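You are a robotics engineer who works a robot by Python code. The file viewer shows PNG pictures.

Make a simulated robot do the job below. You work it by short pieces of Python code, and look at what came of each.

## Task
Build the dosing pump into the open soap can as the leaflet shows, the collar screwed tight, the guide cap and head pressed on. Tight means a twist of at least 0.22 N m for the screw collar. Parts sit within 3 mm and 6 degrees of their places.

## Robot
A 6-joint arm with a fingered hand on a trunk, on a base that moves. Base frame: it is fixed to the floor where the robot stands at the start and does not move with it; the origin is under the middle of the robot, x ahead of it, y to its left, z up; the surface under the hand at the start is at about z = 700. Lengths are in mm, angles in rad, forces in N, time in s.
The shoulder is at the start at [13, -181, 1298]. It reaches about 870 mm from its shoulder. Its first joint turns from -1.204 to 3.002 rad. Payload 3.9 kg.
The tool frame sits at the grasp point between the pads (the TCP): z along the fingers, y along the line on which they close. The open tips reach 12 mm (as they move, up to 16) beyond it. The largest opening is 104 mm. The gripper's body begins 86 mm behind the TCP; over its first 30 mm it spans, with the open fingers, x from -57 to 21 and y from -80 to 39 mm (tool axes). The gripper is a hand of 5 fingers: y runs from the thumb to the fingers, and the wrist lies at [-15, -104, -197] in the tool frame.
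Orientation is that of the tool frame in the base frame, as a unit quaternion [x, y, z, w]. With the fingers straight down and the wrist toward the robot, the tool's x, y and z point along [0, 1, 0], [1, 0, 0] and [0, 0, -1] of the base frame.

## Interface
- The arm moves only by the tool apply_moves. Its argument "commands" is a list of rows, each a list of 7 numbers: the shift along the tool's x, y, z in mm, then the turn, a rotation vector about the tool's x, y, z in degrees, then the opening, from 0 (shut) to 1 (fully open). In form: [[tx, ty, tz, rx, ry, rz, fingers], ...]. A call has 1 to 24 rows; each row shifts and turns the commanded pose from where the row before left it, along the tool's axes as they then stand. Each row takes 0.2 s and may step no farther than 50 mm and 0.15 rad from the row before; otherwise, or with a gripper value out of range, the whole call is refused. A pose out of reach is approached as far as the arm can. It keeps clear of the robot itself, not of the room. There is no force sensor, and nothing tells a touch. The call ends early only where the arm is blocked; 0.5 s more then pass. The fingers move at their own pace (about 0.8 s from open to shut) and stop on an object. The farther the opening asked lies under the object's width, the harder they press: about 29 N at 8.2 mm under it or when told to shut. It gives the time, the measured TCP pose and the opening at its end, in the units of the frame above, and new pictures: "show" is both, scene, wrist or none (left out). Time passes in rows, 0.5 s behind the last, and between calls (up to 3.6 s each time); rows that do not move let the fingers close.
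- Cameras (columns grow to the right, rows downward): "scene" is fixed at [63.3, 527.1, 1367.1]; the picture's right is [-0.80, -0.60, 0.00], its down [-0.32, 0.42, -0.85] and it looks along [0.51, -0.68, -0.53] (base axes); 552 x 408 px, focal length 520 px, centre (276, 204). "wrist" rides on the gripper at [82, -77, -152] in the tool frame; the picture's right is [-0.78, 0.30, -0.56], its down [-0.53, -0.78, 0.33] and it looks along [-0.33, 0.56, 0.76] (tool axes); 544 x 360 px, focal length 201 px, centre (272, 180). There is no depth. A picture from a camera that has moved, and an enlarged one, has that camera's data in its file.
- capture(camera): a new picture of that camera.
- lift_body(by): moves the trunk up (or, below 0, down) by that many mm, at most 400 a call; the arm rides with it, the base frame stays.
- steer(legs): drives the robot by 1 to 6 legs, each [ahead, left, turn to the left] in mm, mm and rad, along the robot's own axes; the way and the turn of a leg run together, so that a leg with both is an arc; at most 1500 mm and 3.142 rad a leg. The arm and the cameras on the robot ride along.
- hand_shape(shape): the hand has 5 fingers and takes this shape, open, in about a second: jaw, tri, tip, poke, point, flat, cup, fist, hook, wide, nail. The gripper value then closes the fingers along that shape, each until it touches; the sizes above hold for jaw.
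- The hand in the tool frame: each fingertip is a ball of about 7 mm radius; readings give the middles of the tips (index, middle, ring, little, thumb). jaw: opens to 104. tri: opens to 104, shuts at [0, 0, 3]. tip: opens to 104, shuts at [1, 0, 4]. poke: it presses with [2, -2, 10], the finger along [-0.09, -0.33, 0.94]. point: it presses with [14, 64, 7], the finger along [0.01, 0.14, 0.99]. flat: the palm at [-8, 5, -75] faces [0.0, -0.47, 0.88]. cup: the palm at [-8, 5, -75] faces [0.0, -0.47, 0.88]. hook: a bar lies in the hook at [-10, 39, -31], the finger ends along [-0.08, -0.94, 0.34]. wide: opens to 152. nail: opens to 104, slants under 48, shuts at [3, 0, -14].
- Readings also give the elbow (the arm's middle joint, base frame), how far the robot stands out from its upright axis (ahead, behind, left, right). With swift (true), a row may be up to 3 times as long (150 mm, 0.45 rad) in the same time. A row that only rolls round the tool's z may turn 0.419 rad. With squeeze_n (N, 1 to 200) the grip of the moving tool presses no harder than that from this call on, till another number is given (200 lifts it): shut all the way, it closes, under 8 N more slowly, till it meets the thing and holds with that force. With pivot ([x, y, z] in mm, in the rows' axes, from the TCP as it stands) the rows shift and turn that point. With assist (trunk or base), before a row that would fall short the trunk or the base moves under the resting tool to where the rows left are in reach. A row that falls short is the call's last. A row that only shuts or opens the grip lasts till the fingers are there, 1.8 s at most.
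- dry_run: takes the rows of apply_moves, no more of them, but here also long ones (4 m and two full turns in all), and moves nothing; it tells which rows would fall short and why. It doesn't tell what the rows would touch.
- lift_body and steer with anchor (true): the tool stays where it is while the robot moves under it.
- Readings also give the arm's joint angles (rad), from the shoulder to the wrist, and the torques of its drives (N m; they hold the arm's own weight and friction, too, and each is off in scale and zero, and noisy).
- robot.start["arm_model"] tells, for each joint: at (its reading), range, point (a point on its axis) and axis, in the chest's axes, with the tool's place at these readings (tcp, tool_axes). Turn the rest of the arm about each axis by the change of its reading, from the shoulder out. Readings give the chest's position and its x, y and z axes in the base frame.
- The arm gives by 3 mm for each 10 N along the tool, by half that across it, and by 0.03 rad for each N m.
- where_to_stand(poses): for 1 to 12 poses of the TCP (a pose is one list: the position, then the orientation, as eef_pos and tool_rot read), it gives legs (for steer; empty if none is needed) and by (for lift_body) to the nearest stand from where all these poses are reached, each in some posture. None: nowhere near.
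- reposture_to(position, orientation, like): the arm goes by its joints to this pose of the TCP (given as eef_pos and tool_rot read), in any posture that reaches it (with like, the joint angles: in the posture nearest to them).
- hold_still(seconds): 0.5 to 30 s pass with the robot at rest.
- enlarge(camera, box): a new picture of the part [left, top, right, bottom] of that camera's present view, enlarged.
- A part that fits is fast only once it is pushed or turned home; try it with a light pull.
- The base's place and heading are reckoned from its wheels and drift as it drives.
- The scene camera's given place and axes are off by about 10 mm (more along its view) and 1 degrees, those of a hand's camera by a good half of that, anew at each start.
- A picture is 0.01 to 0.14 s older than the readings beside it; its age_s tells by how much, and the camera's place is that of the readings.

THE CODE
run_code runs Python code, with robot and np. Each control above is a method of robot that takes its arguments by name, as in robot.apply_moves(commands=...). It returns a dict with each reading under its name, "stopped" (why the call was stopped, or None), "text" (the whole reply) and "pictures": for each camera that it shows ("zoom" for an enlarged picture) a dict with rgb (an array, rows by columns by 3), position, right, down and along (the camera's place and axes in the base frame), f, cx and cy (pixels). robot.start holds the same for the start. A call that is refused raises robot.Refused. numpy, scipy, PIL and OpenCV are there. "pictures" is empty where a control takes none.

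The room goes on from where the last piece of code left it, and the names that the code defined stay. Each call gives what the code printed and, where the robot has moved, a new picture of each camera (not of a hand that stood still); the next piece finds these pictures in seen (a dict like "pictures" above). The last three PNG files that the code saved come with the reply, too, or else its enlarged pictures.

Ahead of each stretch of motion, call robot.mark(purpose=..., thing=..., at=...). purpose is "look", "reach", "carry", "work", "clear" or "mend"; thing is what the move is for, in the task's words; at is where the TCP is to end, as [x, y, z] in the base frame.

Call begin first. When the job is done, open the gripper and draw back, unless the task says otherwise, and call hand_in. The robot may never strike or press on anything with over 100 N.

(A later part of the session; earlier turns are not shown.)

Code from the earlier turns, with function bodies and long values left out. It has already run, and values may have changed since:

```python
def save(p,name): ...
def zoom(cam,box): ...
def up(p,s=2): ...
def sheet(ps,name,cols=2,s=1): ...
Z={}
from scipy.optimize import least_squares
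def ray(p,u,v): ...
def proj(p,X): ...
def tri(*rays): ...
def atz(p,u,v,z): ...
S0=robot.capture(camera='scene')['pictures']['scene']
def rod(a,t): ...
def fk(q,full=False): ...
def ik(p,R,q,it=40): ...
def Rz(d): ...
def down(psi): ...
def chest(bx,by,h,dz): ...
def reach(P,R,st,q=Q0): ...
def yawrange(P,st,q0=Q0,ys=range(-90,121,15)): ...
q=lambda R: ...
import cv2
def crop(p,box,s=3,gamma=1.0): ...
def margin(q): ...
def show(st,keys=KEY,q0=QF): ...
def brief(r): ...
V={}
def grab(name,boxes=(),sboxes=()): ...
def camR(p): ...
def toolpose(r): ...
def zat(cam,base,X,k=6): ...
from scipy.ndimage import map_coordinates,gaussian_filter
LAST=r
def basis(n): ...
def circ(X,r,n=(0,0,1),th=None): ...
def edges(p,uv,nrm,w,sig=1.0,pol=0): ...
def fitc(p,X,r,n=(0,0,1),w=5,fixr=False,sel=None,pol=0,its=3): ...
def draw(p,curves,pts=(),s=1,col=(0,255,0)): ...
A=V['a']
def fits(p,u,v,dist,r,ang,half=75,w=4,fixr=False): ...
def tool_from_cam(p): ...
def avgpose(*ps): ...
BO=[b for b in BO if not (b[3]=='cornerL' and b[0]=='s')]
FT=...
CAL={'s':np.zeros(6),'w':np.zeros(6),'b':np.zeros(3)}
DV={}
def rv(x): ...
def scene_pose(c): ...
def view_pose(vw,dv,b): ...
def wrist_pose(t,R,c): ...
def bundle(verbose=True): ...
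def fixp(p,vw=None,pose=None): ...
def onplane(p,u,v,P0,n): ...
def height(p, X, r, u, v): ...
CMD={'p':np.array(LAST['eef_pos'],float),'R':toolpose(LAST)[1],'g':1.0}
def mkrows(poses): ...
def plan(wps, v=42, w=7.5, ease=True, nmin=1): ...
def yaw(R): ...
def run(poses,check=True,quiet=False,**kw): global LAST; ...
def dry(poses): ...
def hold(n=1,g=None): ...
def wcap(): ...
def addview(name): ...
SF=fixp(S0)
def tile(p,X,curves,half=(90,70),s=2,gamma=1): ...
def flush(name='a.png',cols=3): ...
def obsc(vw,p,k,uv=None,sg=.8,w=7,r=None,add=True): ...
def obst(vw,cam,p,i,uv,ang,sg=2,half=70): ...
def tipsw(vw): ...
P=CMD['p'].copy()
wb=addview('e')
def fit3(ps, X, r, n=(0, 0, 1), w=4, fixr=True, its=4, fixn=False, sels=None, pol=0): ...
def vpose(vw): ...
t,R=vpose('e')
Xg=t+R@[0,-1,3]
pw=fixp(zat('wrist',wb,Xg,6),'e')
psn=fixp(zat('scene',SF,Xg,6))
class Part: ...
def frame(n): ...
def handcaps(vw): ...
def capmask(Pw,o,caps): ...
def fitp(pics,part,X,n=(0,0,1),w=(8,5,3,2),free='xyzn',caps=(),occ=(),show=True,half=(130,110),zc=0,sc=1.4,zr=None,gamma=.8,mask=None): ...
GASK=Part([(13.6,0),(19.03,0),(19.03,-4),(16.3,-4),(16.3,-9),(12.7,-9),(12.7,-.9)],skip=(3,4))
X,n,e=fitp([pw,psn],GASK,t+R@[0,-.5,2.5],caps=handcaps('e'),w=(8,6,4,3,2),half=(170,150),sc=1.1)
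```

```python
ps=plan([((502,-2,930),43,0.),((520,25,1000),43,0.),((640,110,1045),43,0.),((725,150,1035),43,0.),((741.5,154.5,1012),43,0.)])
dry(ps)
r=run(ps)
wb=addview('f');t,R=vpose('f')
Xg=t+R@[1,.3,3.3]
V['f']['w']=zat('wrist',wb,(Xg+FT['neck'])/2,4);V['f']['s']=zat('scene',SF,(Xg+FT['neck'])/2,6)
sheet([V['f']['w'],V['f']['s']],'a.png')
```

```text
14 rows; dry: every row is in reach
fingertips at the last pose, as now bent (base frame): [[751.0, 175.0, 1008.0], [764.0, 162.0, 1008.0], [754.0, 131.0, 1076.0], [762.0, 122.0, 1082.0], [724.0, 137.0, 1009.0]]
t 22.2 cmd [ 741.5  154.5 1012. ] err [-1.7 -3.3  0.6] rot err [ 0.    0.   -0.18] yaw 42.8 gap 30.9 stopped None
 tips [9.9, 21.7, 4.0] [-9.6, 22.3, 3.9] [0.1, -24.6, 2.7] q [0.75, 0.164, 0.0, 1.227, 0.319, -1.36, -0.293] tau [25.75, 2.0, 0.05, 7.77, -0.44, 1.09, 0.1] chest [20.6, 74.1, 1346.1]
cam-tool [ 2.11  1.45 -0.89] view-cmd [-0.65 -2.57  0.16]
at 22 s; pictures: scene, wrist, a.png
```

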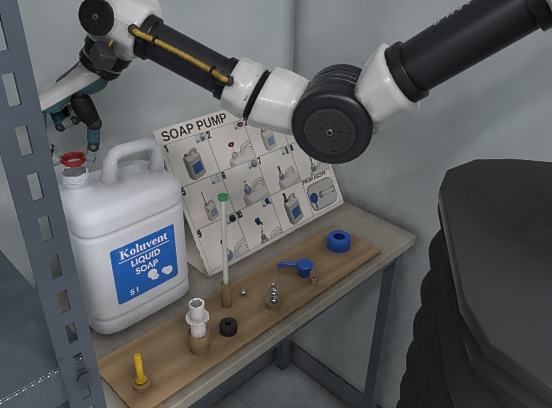

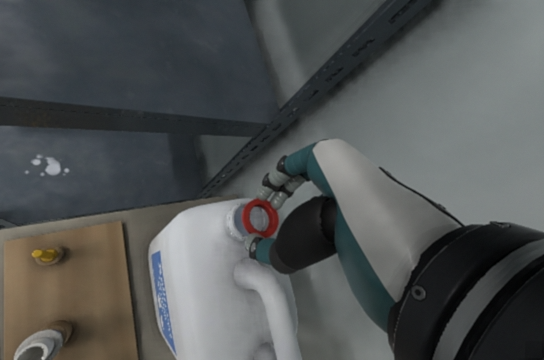

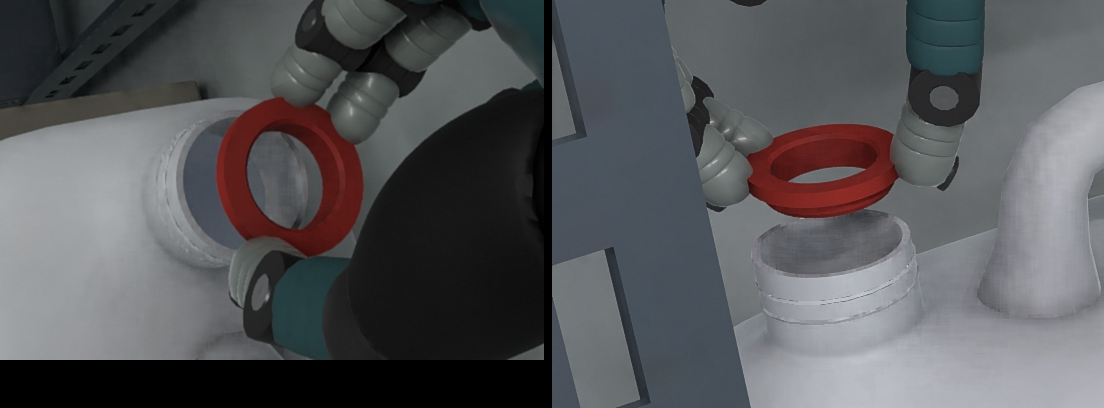

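```python
for p in [fixp(Z['neck']),fixp(A['neck'],'a')]:
    for r0 in (17,19.2):
        X,r1,e,nn=fitc(p,FT['neck'],r0,w=3);print(X,r1,e,nn)
NECK=Part([(17.1,0),(19.2,0),(19.2,-7),(17.1,-7)],skip=(2,3))
pw=fixp(zat('wrist',wb,(Xg+FT['neck'])/2,5),'f');psn=fixp(V['f']['s']);caps=handcaps('f')
Xg,ng,e=fitp([pw,psn],GASK,Xg,caps=caps,w=(8,6,4,3,2),half=(170,150),sc=1.4);print('gasket',Xg,R.T@(Xg-t),np.degrees(ng[:2]),e)
Xn,nn,e=fitp([pw,psn],NECK,FT['neck'],caps=caps,occ=[(GASK,Xg,ng)],free='xyz',w=(6,4,3,2),half=(170,150),sc=1.4);print('neck',Xn,e)
flush(cols=2)
```

```text
[740.55 154.74 987.31] 17.121454563759883 0.07895419561709169 78
[740.61 154.71 987.31] 18.96560727856622 0.14861862987084526 86
[740.9  153.87 987.31] 17.847627306840284 0.4024469071614021 85
[740.08 154.46 987.31] 18.986334357717308 0.1811359858448745 77
gasket [ 739.85  152.59 1010.23] [ 1.17 -0.29  1.93] [-0.15  1.35] 0.28
neck [741.52 154.16 986.74] 0.26
at 22 s; pictures: a.png
```

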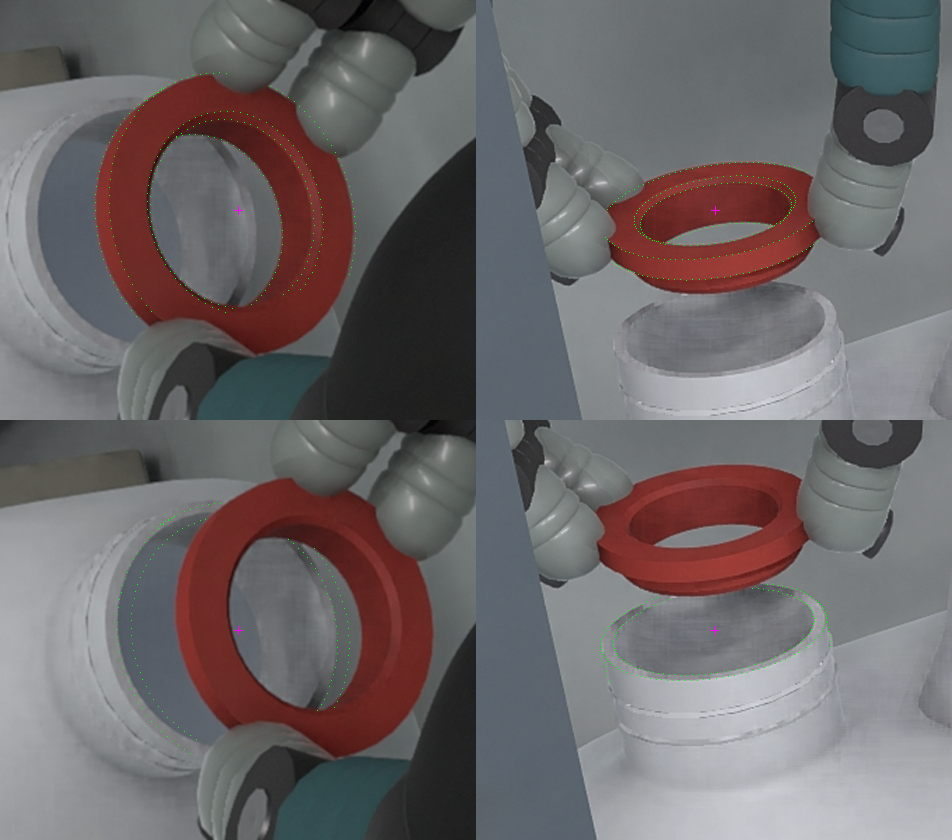

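```python
def vis(p,part,X,n,caps=(),occ=(),zr=None,mask=None):
    F=frame(n);P,T=part.samples(F.T@(p['position']-X))
    if zr: g=(P[:,2]>=zr[0])&(P[:,2]<=zr[1]);P,T=P[g],T[g]
    Pw=X+P@F.T;v=~capmask(Pw,p['position'],caps)
    for pt,Xo,no in occ:
        Fo=frame(no);v&=~pt.hidden((Pw-Xo)@Fo,Fo.T@(p['position']-Xo),L=110)
    uv=proj(p,Pw);H,Wd=p['rgb'].shape[:2]
    v&=(uv[:,0]>3)&(uv[:,0]<Wd-3)&(uv[:,1]>3)&(uv[:,1]<H-3)
    if np.linalg.norm(p['position']-scene_pose(CAL['s'])[0])<3:   # the rack post hides the left of the scene picture
        u0=(uv[:,0]-p['cx'])/p['f']*519.8+276;v0=(uv[:,1]-p['cy'])/p['f']*519.8+204
        v&=u0>19.6+v0*.2145+.6
    P,T,Pw,uv=P[v],T[v],Pw[v],uv[v]
    tg=proj(p,Pw+.05*T@F.T)-uv
    nr=np.stack([tg[:,1],-tg[:,0]],1);nr/=np.linalg.norm(nr,axis=1)[:,None]+1e-9
    return P,Pw,uv,nr
def shift(p,X,du,dv):
    z=(X-p['position'])@p['along'];return X+(p['right']*du+p['down']*dv)*z/p['f']
def coarse(p,uv,nr,S):
    img=gaussian_filter(np.asarray(p['rgb'],float),(1.2,1.2,0));gy,gx=np.gradient(img,axis=(0,1))
    H,Wd=img.shape[:2];best=(-1,0,0)
    for du in range(-S,S+1):
        for dv in range(-S,S+1):
            i=np.clip((uv[:,1]+dv).astype(int),0,H-1);j=np.clip((uv[:,0]+du).astype(int),0,Wd-1)
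            g=np.linalg.norm(gx[i,j]*nr[:,:1]+gy[i,j]*nr[:,1:],axis=1)
            sc=np.mean(np.sqrt(np.minimum(g,12)))*(1-.1*(du*du+dv*dv)/S/S)
            if sc>best[0]: best=(sc,du,dv)
    return best[1:]
def fitq(pics,part,X,n=(0,0,1),S=16,w=(3,2.5,2),fitn=False,half=(170,150),zc=0,sc=1.3,gamma=.8,show=True,**kw):
    n=np.array(n,float);n/=np.linalg.norm(n);Xs=[np.array(X,float) for p in pics]
    if S:
        for i,p in enumerate(pics):
            P,Pw,uv,nr=vis(p,part,Xs[i],n,**kw);Xs[i]=shift(p,Xs[i],*coarse(p,uv,nr,S))
    for ww in w:
        F=frame(n);D=[]
        for i,p in enumerate(pics):
            P,Pw,uv,nr=vis(p,part,Xs[i],n,**kw);E,g=edges(p,uv,nr,ww);ok=g>1.0
            D.append((p,P[ok],E[ok],nr[ok],np.minimum(1,g[ok]/4)))
        def f(x):
            F2=rv(np.cross(n,x[0]*F[:,0]+x[1]*F[:,1]))@F if fitn else F
            return np.concatenate([((proj(p,shift(p,Xs[i],*x[2+2*i:4+2*i])+P@F2.T)-E)*nr).sum(1)*g for i,(p,P,E,nr,g) in enumerate(D)]+[x[:2]*2,x[2:]*.03])
        s=least_squares(f,np.zeros(2+2*len(pics)),loss='cauchy',f_scale=max(.5,ww/5),x_scale=[.02,.02]+[1]*2*len(pics))
        Xs=[shift(p,Xs[i],*s.x[2+2*i:4+2*i]) for i,p in enumerate(pics)]
        if fitn: n=rv(np.cross(n,s.x[0]*F[:,0]+s.x[1]*F[:,1]))@n
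    if show:
        for i,p in enumerate(pics): tile(p,Xs[i]+n*zc,[vis(p,part,Xs[i],n,**kw)[1]],half,sc,gamma)
    Xt,e=tri(*[ray(p,*proj(p,Xs[i])) for i,p in enumerate(pics)]) if len(pics)>1 else (Xs[0],0)
    return dict(X=Xt,Xs=Xs,n=n,miss=np.round(e,2),res=round(float(np.median(np.abs(s.fun))),2),uv=[proj(p,Xs[i]) for i,p in enumerate(pics)],pics=pics)
def iswrist(p): return np.linalg.norm(p['position']-scene_pose(CAL['s'])[0])>25
def addobs(vw,fit,key,sg=1.0):
    if key not in FT:
        t,R=vpose(vw);FT[key]=R.T@(fit['X']-t) if isinstance(key,tuple) else fit['X']
    for p,uv in zip(fit['pics'],fit['uv']): BO.append(('w' if iswrist(p) else 's',vw,p,key,uv[0],uv[1],sg))
def rep(nm,f): print(nm,f['X'],'tilt',np.degrees(f['n'][:2]),'miss',f['miss'],'res',f['res'])
NECK=Part([(17.05,0),(19.,0),(19.,-7),(17.05,-7)],skip=(2,3))
fg=fitq([pw,psn],GASK,Xg,caps=caps,fitn=True,S=6);rep('gasket',fg)
fn=fitq([pw,psn],NECK,FT['neck'],caps=caps,occ=[(GASK,Xg,ng)],S=16);rep('neck',fn)
flush(cols=2)
```

```text
gasket [ 739.89  152.64 1010.21] tilt [-0.31  1.14] miss [0.15 0.15] res 0.27
neck [739.1  155.49 988.02] tilt [0. 0.] miss [0.06 0.06] res 0.25
at 22 s; pictures: a.png
```

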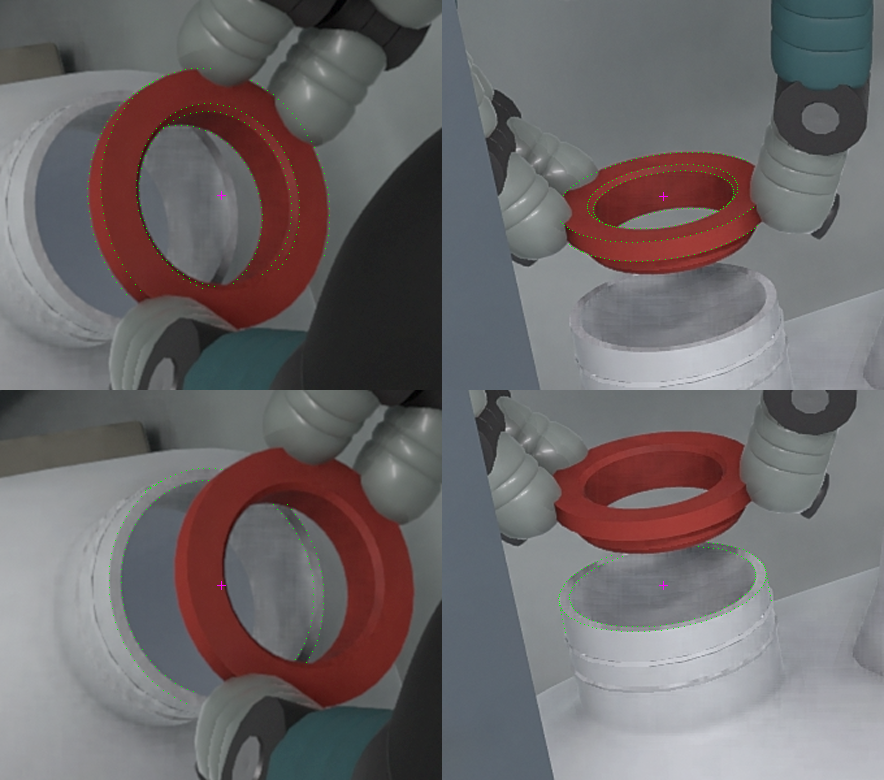

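```python
BO[:]=[b for b in BO if b[3]!='neck' or b[1]=='a']
BO[:]=[(b[:6]+(3,) if b[3]=='neck' else b) for b in BO]
addobs('f',fn,'neck',.8);addobs('f',fg,('tool','gasket'),1)
d=fn['X']-fg['X']
bundle(False);t,R=vpose('f');print(FT['neck'],FT['neck']-(t+R@FT[('tool','gasket')]),CAL['w'][:3],DV['f'][:3])
P=CMD['p']+[d[0],d[1],d[2]+11.5]
r=run(plan([(P,None,0.)],v=6))
def pair(vw,X,kw=5,ks=6):
    wb=addview(vw);return [fixp(zat('wrist',wb,X,kw),vw),fixp(zat('scene',fixp(S0),X,ks))]
pics=pair('g',FT['neck']+[0,0,6]);t,R=vpose('g');caps=handcaps('g')
fg=fitq(pics,GASK,t+R@FT[('tool','gasket')],n=fg['n'],caps=caps,fitn=True,S=12);rep('gasket',fg)
fn=fitq(pics,NECK,FT['neck'],caps=caps,occ=[(GASK,fg['X'],fg['n'])],S=12);rep('neck',fn);print(fn['X']-fg['X'])
flush(cols=2)
```

```text
[739.72 155.27 987.49] [ -0.88   2.9  -22.17] [-4.7   1.09 -4.8 ] [0.38 0.   0.24]
t 23.4 cmd [ 740.71  157.35 1001.31] err [-0.51 -1.25 -0.31] rot err [ 0.    0.   -0.13] yaw 42.9 gap 30.9 stopped None
 tips [9.9, 21.7, 4.0] [-9.6, 22.3, 3.9] [0.1, -24.6, 2.7] q [0.745, 0.155, 0.0, 1.201, 0.312, -1.328, -0.298] tau [26.81, 1.23, -0.22, 7.59, -0.45, 0.9, 0.05] chest [20.6, 74.1, 1346.1]
cam-tool [ 1.85  0.08 -1.28] view-cmd [ 0.42 -1.21 -0.95]
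gasket [739.53 156.51 998.59] tilt [-0.46  1.26] miss [0.27 0.27] res 0.23
neck [739.28 155.63 987.81] tilt [0. 0.] miss [0.19 0.19] res 0.19
[ -0.25  -0.87 -10.79]
at 23 s; pictures: scene, wrist, a.png
```

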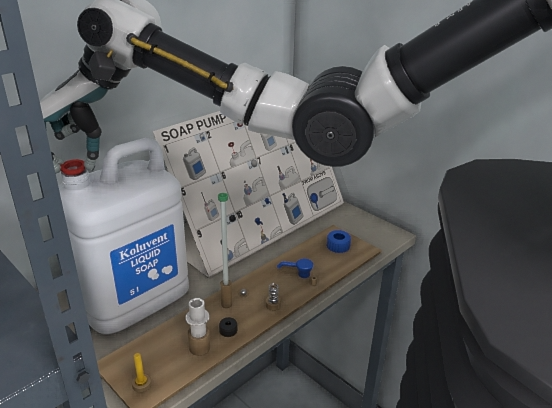

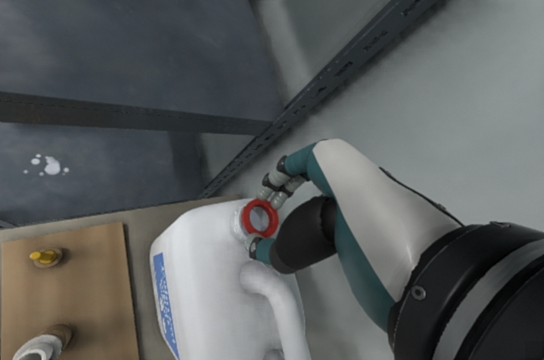

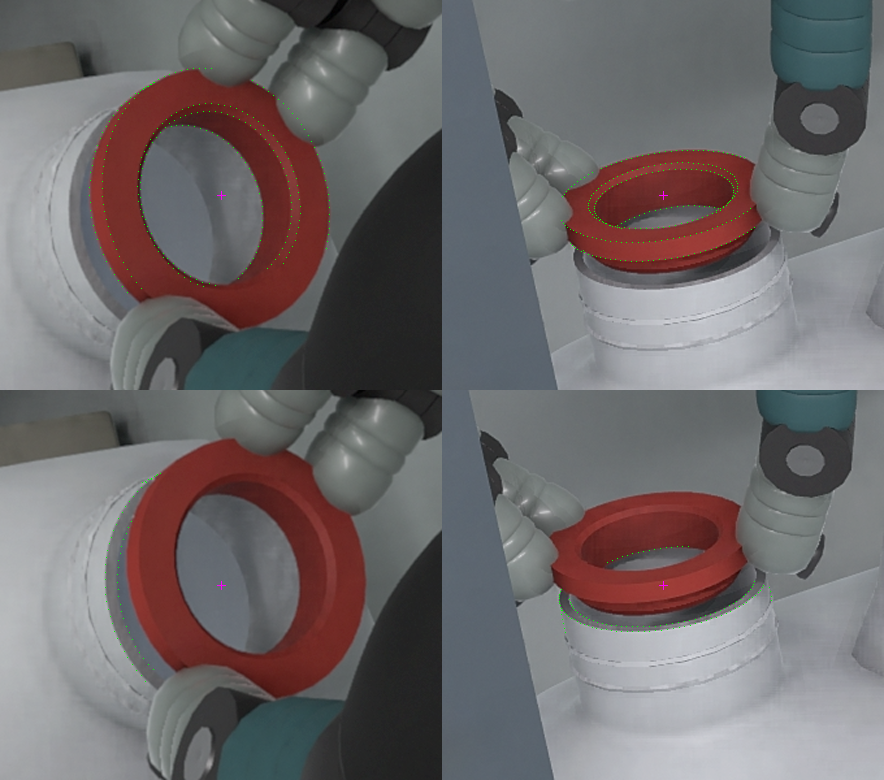

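```python
addobs('g',fg,('tool','gasket'),1)
P=CMD['p']+[-.25,-.8,-7.6]
r=run([(CMD['p']+[-.25,-.8,-2],CMD['R'],0.),(CMD['p']+[-.25,-.8,-5],CMD['R'],0.),(P,CMD['R'],0.)])
pics=pair('h',FT['neck']+[0,0,4]);t,R=vpose('h');caps=handcaps('h')
fg=fitq(pics,GASK,FT['neck']+[0,0,4],caps=caps,fitn=True,S=12);rep('gasket',fg);print(fn['X']-fg['X'])
flush(cols=2)
```

```text
t 24.7 cmd [740.46 156.55 993.71] err [ 0.94 -1.35 -0.81] rot err [ 0.06 -0.15 -0.13] yaw 42.9 gap 32.2 stopped None
 tips [8.5, 22.0, 2.8] [-9.1, 20.6, 4.5] [0.1, -24.1, 1.8] q [0.738, 0.154, 0.0, 1.19, 0.312, -1.311, -0.304] tau [25.8, 1.14, -0.18, 7.81, -0.46, 0.95, 0.02] chest [20.5, 74.0, 1346.1]
cam-tool [0.32 1.48 0.88] view-cmd [ 1.1  -0.61 -0.37]
gasket [740.07 156.6  992.2 ] tilt [1.44 0.02] miss [0.24 0.24] res 0.31
[-0.79 -0.97 -4.39]
at 25 s; pictures: scene, wrist, a.png
```

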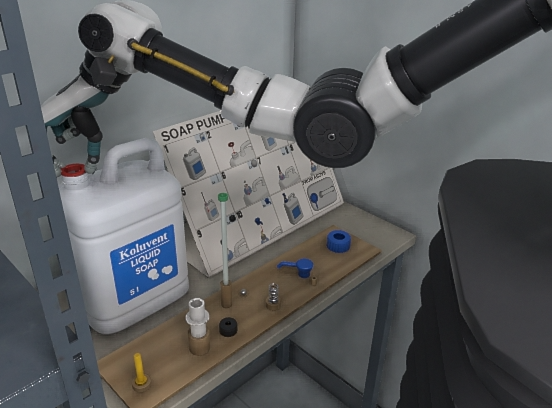

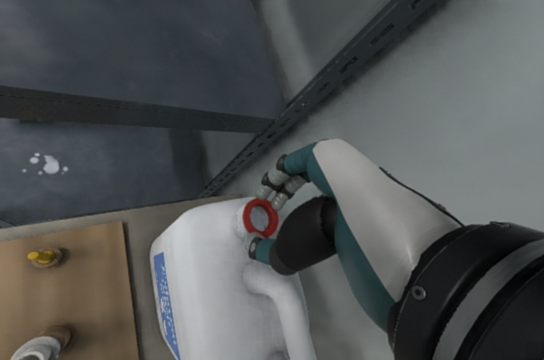

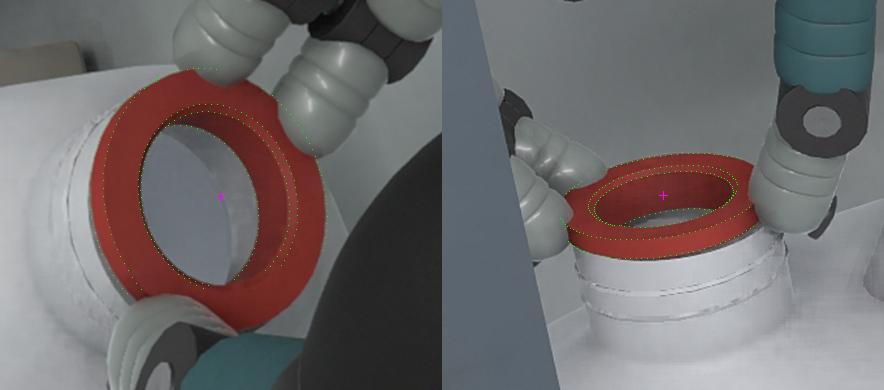

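```python
OFF=np.array([.3,1.2,.6])
robot.mark(purpose='clear',thing='gasket',at=[738,155,1030])
r=run(hold(1,.42),quiet=True)
robot.mark(purpose='reach',thing='pump body',at=[544,107,795])
G=FT['body']+[0,0,-8.5]-down(43)@[.3,.7,0]+OFF
P=CMD['p']
ps=plan([(P+[-1,0,22],43,.42),((690,145,1035),43,.42),((600,120,990),43,.42),(G+[2,0,110],43,.40),(G+[0,0,45],43,.40)])
ps+=[(G+[0,0,d],down(43),.40) for d in (30,16,6,0)]
ps.pop(-5)
dry(ps);r=run(ps)
pics=pair('i',FT['body']+[0,0,-15],4,5)
BODY=Part([(9.9,0),(11.95,0),(11.95,-25.5),(18.6,-25.5),(18.6,-29),(11.95,-29),(11.95,-90),(9,-90),(9,-.9)],skip=(2,5,6,7))
fb=fitq(pics,BODY,FT['body'],caps=handcaps('i'),zr=(-58,1),S=10,zc=-15,fitn=True);rep('body',fb)
t,R=vpose('i');print(R.T@(fb['X']-t))
pn=fixp(zat('scene',fixp(S0),FT['neck'],6));fg=fitq([pn],GASK,FT['neck']+[0,0,4],fitn=True,S=8);rep('gasket',fg);print(fg['X']-FT['neck'])
flush(cols=2)
```

```text
13 rows; dry: every row is in reach
fingertips at the last pose, as now bent (base frame): [[558.0, 132.0, 792.0], [571.0, 120.0, 792.0], [556.0, 83.0, 853.0], [563.0, 74.0, 860.0], [522.0, 87.0, 793.0]]
t 30.0 cmd [543.53 108.26 795.64] err [ 1.17 -1.26 -0.14] rot err [ 0.06 -0.15 -0.13] yaw 42.9 gap 42.6 stopped None
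 tips [9.4, 28.2, 4.1] [-9.3, 28.3, 3.7] [0.5, -29.2, 3.2] q [0.019, 0.061, 0.0, 1.611, 0.236, -1.004, -0.295] tau [12.69, 0.51, -0.41, 7.48, -0.52, 0.89, -0.02] chest [17.1, 73.0, 1347.2]
cam-tool [-0.35  1.22  0.56] view-cmd [ 1.   -0.65  0.14]
body [543.93 107.1  802.36] tilt [ 0.21 -0.24] miss [0.3 0.3] res 0.26
[ 0.04 -0.75 -6.59]
gasket [740.43 156.06 991.15] tilt [ 0.07 -0.19] miss 0 res 0.23
[0.71 0.8  3.66]
at 30 s; pictures: scene, wrist, a.png
```

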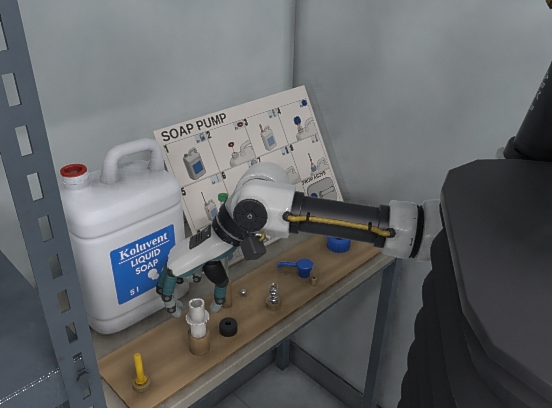

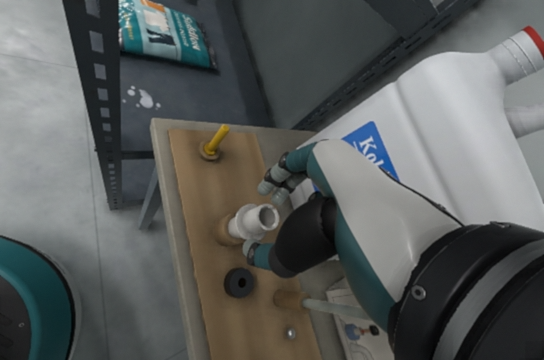

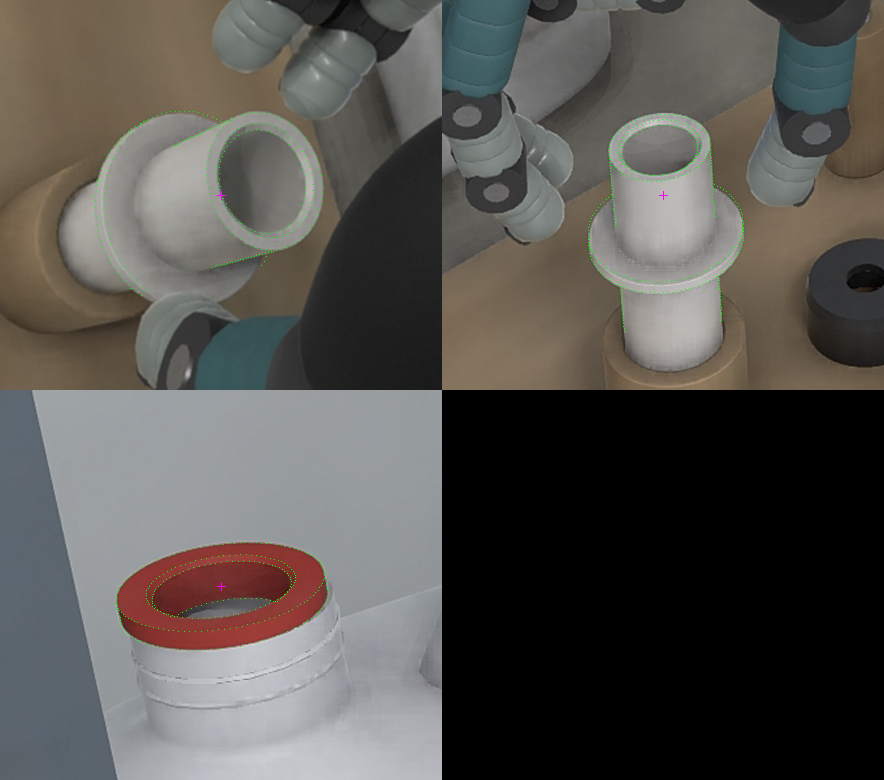

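```python
GK=fg
P=CMD['p']+CMD['R']@[0,-1.0,1.5]
r=run([(P,CMD['R'],.40),(P,CMD['R'],0.)],squeeze_n=12)
robot.mark(purpose='carry',thing='pump body',at=[740,156,1013])
r=run([(P+[0,0,d],CMD['R'],0.) for d in (5,15,30,50,75,95)])
pics=pair('j',CMD['p']+[0,0,-35],3,4);t,R=vpose('j')
fb=fitq(pics,BODY,t+R@[0,.5,-8],caps=handcaps('j'),zr=(-75,1),S=12,zc=-40,fitn=True,half=(200,170),sc=1.3);rep('body',fb)
print(R.T@(fb['X']-t))
flush(cols=2)
```

```text
t 31.6 cmd [542.8  107.58 794.14] err [ 0.6  -1.98  1.16] rot err [ 0.21 -0.09 -0.13] yaw 42.9 gap 14.5 stopped None
 tips [8.9, 12.7, 4.1] [-7.5, 10.6, 3.9] [0.0, -18.9, 2.7] q [0.016, 0.065, 0.0, 1.611, 0.239, -0.998, -0.297] tau [11.46, 1.3, 0.17, 6.72, -0.5, 0.96, 0.0] chest [17.2, 73.0, 1347.2]
t 33.4 cmd [542.8  107.58 889.14] err [ 0.9  -2.18 -0.04] rot err [-0.06  0.15 -0.18] yaw 42.8 gap 14.0 stopped None
 tips [8.9, 12.7, 4.1] [-8.8, 12.0, 5.0] [0.0, -18.9, 2.7] q [0.038, 0.082, 0.0, 1.89, 0.223, -1.3, -0.216] tau [12.99, 1.5, -0.24, 7.22, -0.45, 0.86, 0.05] chest [17.2, 73.1, 1347.2]
cam-tool [0.39 0.52 0.26] view-cmd [ 1.1  -1.92  0.09]
body [542.09 105.55 897.49] tilt [ 0.38 -0.97] miss [0.02 0.02] res 0.38
[ 1.15 -1.42 -8.25]
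at 33 s; pictures: scene, wrist, a.png
```

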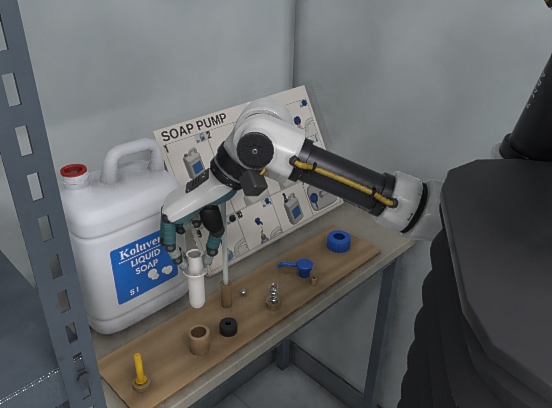

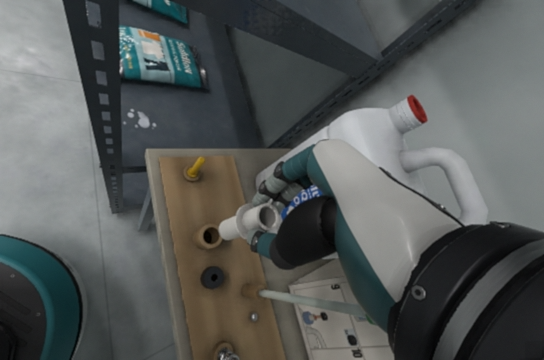

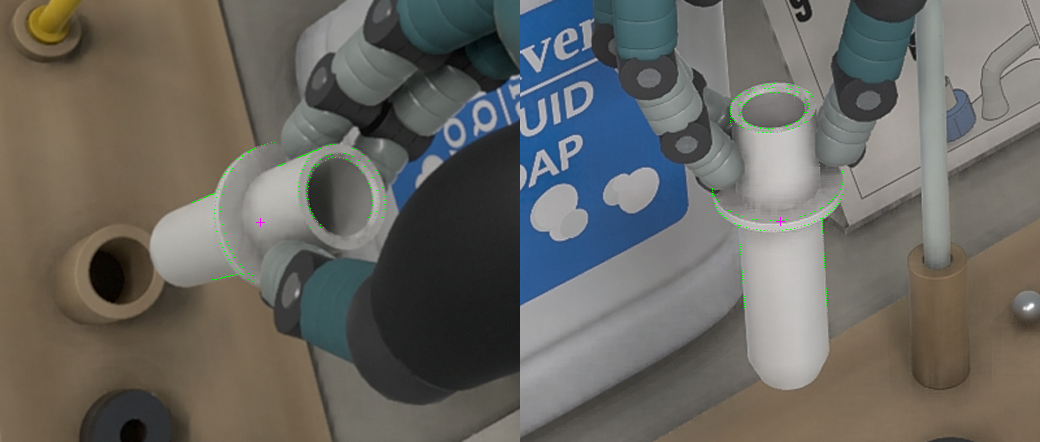

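```python
p=fixp(zat('scene',fixp(S0),fb['X']+[0,0,-70],6))
for L,lt,re in [(95,8,9),(96,8,9.5),(94,6,9.5)]:
    BT=Part([(9.9,0),(11.95,0),(11.95,-25.5),(18.6,-25.5),(18.6,-29),(11.95,-29),(11.95,-L+lt),(re,-L),(9,-L+1),(9,-.9)],skip=(2,5,8))
    tile(p,fb['Xs'][1]+[0,0,-85],[vis(p,BT,fb['Xs'][1],fb['n'])[1]],(70,70),3,1)
flush()
```

```text
at 33 s; pictures: a.png
```

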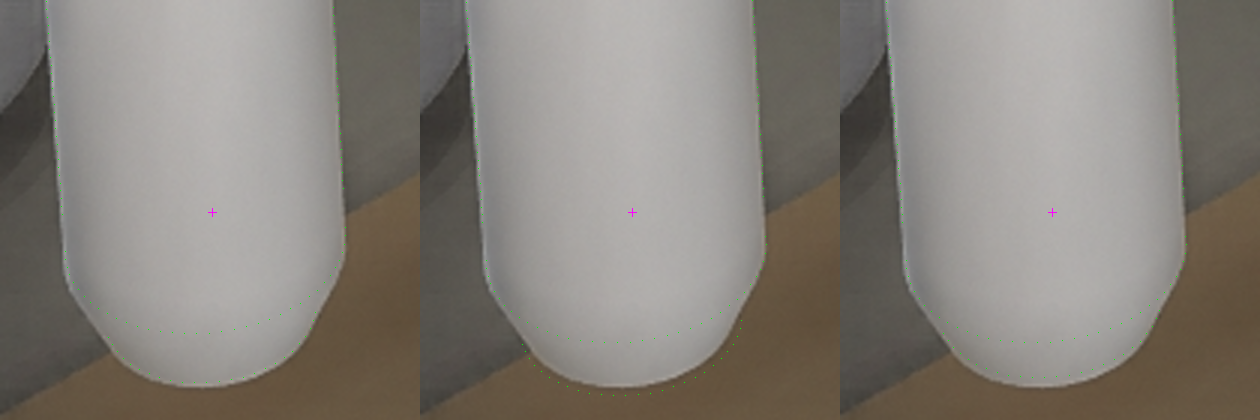

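```python
BODY=Part([(9.9,0),(11.95,0),(11.95,-25.5),(18.6,-25.5),(18.6,-29),(11.95,-29),(11.95,-88),(8,-95.5),(5,-95.5),(9,-80),(9,-.9)],skip=(2,5,6,8,9))
def level(n): # rotation that brings n upright
    ax=np.cross(n,[0,0,1]);return rv(ax)
HB=R.T@(fb['X']-t);HN=R.T@fb['n']
Rn=level(fb['n'])@CMD['R']
GT=np.array([739.9,156.3,991.5])
P=GT+[0,0,10+95.5]-Rn@HB+OFF
ps=plan([((555,111,1000),None,0.),((630,132,1088),Rn,0.),((715,152,1103),Rn,0.),(P,Rn,0.)])
dry(ps);r=run(ps)
t,R=toolpose(r)
wb=addview('k');t,R=vpose('k')
def see(vw,cam,X,k): 
    return fixp(zat('wrist',fixp(V[vw]['w'],vw),X,k),vw) if cam=='w' else fixp(zat('scene',fixp(S0),X,k))
pics=[see('k','w',GT+[0,0,55],3),see('k','s',GT+[0,0,45],4)];caps=handcaps('k')
fb=fitq(pics,BODY,t+R@HB,n=R@HN,caps=caps,S=12,zc=-55,fitn=True,half=(200,175),sc=1.3);rep('body',fb)
fg=fitq(pics,GASK,GT,caps=caps,occ=[(BODY,fb['X'],fb['n'])],S=10,half=(120,100),sc=2);rep('gasket',fg)
print('tip->gasket',fg['X']-(fb['X']-95.5*fb['n']))
flush(cols=2)
```

```text
10 rows; dry: every row is in reach
fingertips at the last pose, as now bent (base frame): [[745.0, 172.0, 1085.0], [756.0, 157.0, 1085.0], [756.0, 137.0, 1156.0], [762.0, 127.0, 1161.0], [728.0, 143.0, 1087.0]]
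t 36.2 cmd [ 742.08  157.49 1089.36] err [ 1.42  0.41 -1.16] rot err [-0.05  0.32 -0.18] yaw 42.8 gap 13.0 stopped None
 tips [8.9, 12.7, 4.1] [-8.8, 12.0, 5.0] [0.0, -18.9, 2.7] q [0.866, 0.152, 0.0, 1.279, 0.281, -1.529, -0.262] tau [26.81, 1.27, 0.04, 6.96, -0.41, 1.0, 0.06] chest [19.9, 75.3, 1347.3]
cam-tool [ 0.76  0.79 -0.79] view-cmd [ 1.8   0.81 -1.55]
body [ 740.65  157.75 1097.87] tilt [ 1.41 -1.58] miss [0.31 0.31] res 0.4
gasket [740.15 156.84 991.61] tilt [0. 0.] miss [0.54 0.54] res 0.26
tip->gasket [  1.85  -3.54 -10.82]
at 36 s; pictures: scene, wrist, a.png
```

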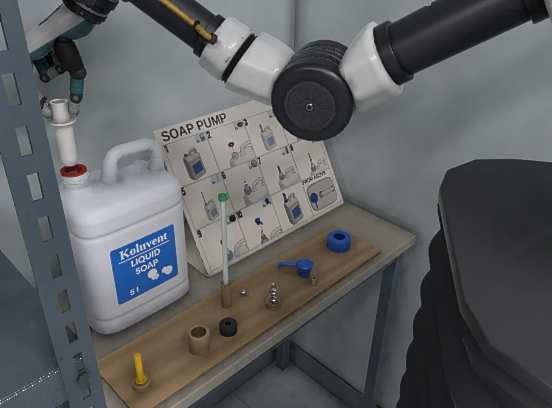

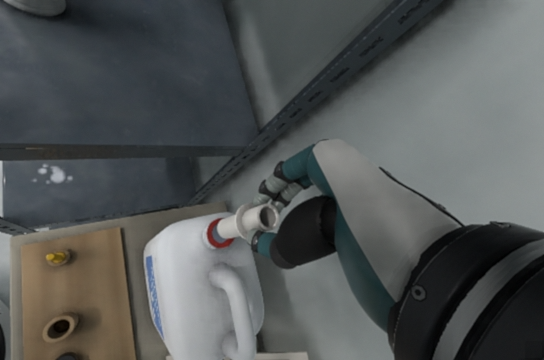

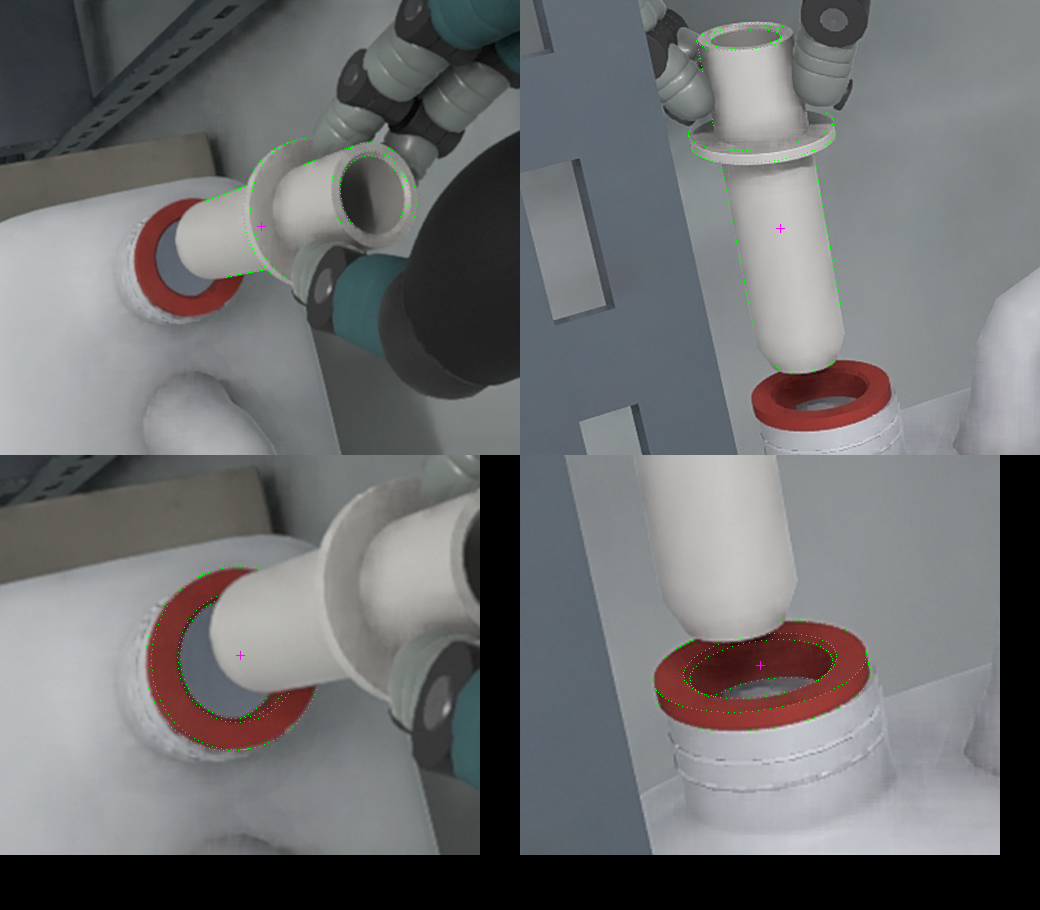

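```python
def correct(Xref,n,Xgoal,gain=1.0):
    # command that uprights axis n and brings the held point Xref to Xgoal
    dR=rv(gain*np.cross(n,[0,0,1]));t,R=vpose(CURV)
    return CMD['p']+(Xgoal+dR@(t-Xref)-t),dR@CMD['R']
CURV='k'
tip=fb['X']-95.5*fb['n']
P,Rn=correct(tip,fb['n'],fg['X']+[0,0,-1])
r=run([(P+[0,0,6],Rn,0.),(P+[0,0,2],Rn,0.),(P,Rn,0.)])
HB=R.T@(fb['X']-t);HN=R.T@fb['n']
wb=addview('l');t,R=vpose('l');CURV='l'
pics=[see('l','w',GT+[0,0,45],3),see('l','s',GT+[0,0,42],4)];caps=handcaps('l')
fb=fitq(pics,BODY,t+R@HB,n=R@HN,caps=caps,occ=[(GASK,fg['X'],fg['n'])],S=12,zc=-55,fitn=True,half=(200,175),sc=1.3);rep('body',fb)
fg=fitq(pics,GASK,GT,caps=caps,occ=[(BODY,fb['X'],fb['n'])],S=10,half=(120,100),sc=2);rep('gasket',fg)
print('tip->gasket',fg['X']-(fb['X']-95.5*fb['n']))
flush(cols=2)
```

```text
t 37.3 cmd [ 741.83  156.3  1077.67] err [ 1.47 -0.9  -2.17] rot err [ 0.07  0.11 -0.17] yaw 42.8 gap 13.0 stopped None
 tips [8.9, 12.7, 4.1] [-8.8, 12.0, 5.0] [0.0, -18.9, 2.7] q [0.829, 0.141, 0.0, 1.302, 0.244, -1.504, -0.279] tau [26.77, 1.65, -0.22, 7.19, -0.41, 0.9, 0.07] chest [19.9, 75.3, 1347.3]
cam-tool [-0.06 -1.24  0.18] view-cmd [ 1.44 -1.51 -2.08]
body [ 740.47  154.19 1084.77] tilt [-0.62 -0.22] miss [0.4 0.4] res 0.27
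gasket [741.36 155.97 990.93] tilt [0. 0.] miss [0.4 0.4] res 0.26
tip->gasket [-0.14  1.41  1.65]
at 37 s; pictures: scene, wrist, a.png
```

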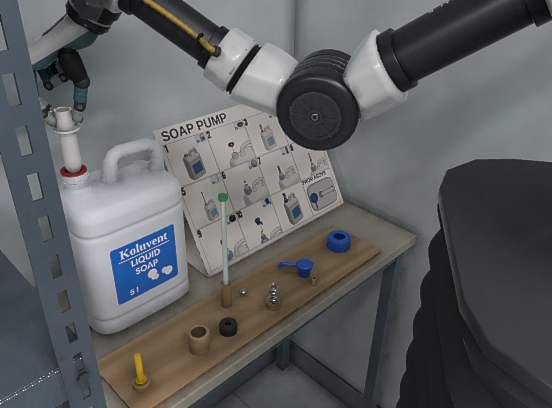

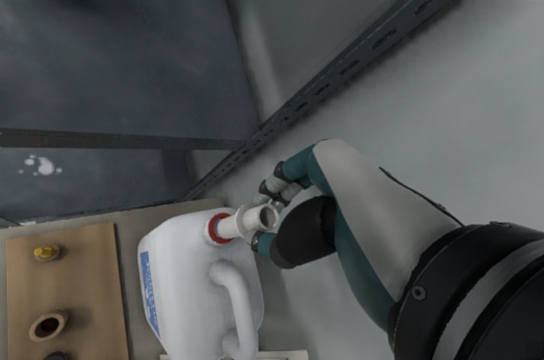

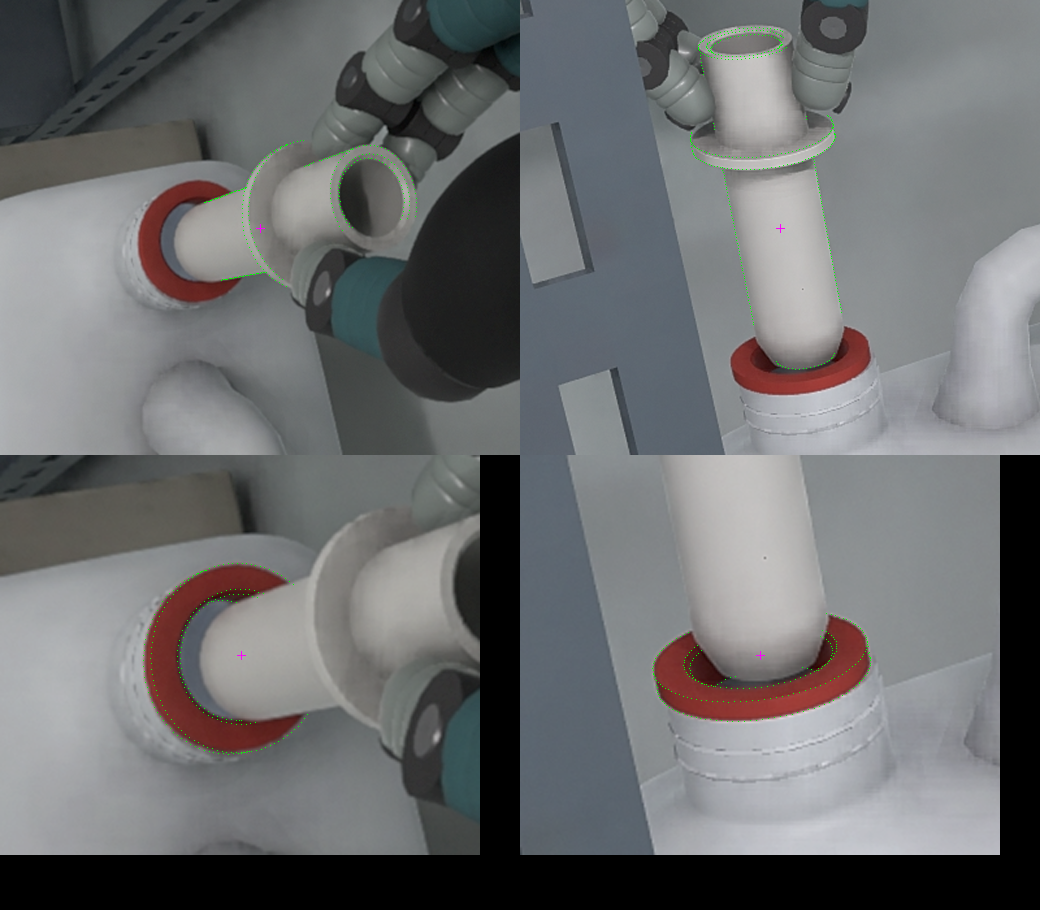

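```python
tip=fb['X']-95.5*fb['n']
P,Rn=correct(tip,fb['n'],tip+[-.1,1.1,0],gain=.6)
D=fb['X'][2]-29-fg['X'][2]
print(D)
r=run([(P-[0,0,d],Rn,0.) for d in (2,7,15,27,40,52,60,D-1,D)])
wb=addview('m');t,R=vpose('m');CURV='m'
pics=[see('m','w',GT+[0,0,15],4),see('m','s',GT+[0,0,12],6)];caps=handcaps('m')
fb=fitq(pics,BODY,GT+[0,0,29],caps=caps,zr=(-30,1),S=14,zc=-20,fitn=True,half=(200,175),sc=1.3);rep('body',fb)
flush(cols=2)
```

```text
64.8423100521336
t 39.4 cmd [ 742.29  157.6  1012.81] err [ 0.91 -0.4   0.59] rot err [-0.17  0.03 -0.04] yaw 42.9 gap 13.5 stopped None
 tips [8.9, 12.7, 4.1] [-8.8, 12.0, 5.0] [0.6, -18.9, 2.6] q [0.764, 0.129, 0.0, 1.21, 0.237, -1.36, -0.304] tau [27.15, 1.47, -0.1, 7.23, -0.43, 1.08, 0.08] chest [19.7, 75.4, 1347.3]
cam-tool [-0.44  1.48  0.64] view-cmd [0.69 0.34 0.9 ]
body [ 740.4   157.73 1022.  ] tilt [0.89 0.63] miss [0.8 0.8] res 0.48
at 39 s; pictures: scene, wrist, a.png
```

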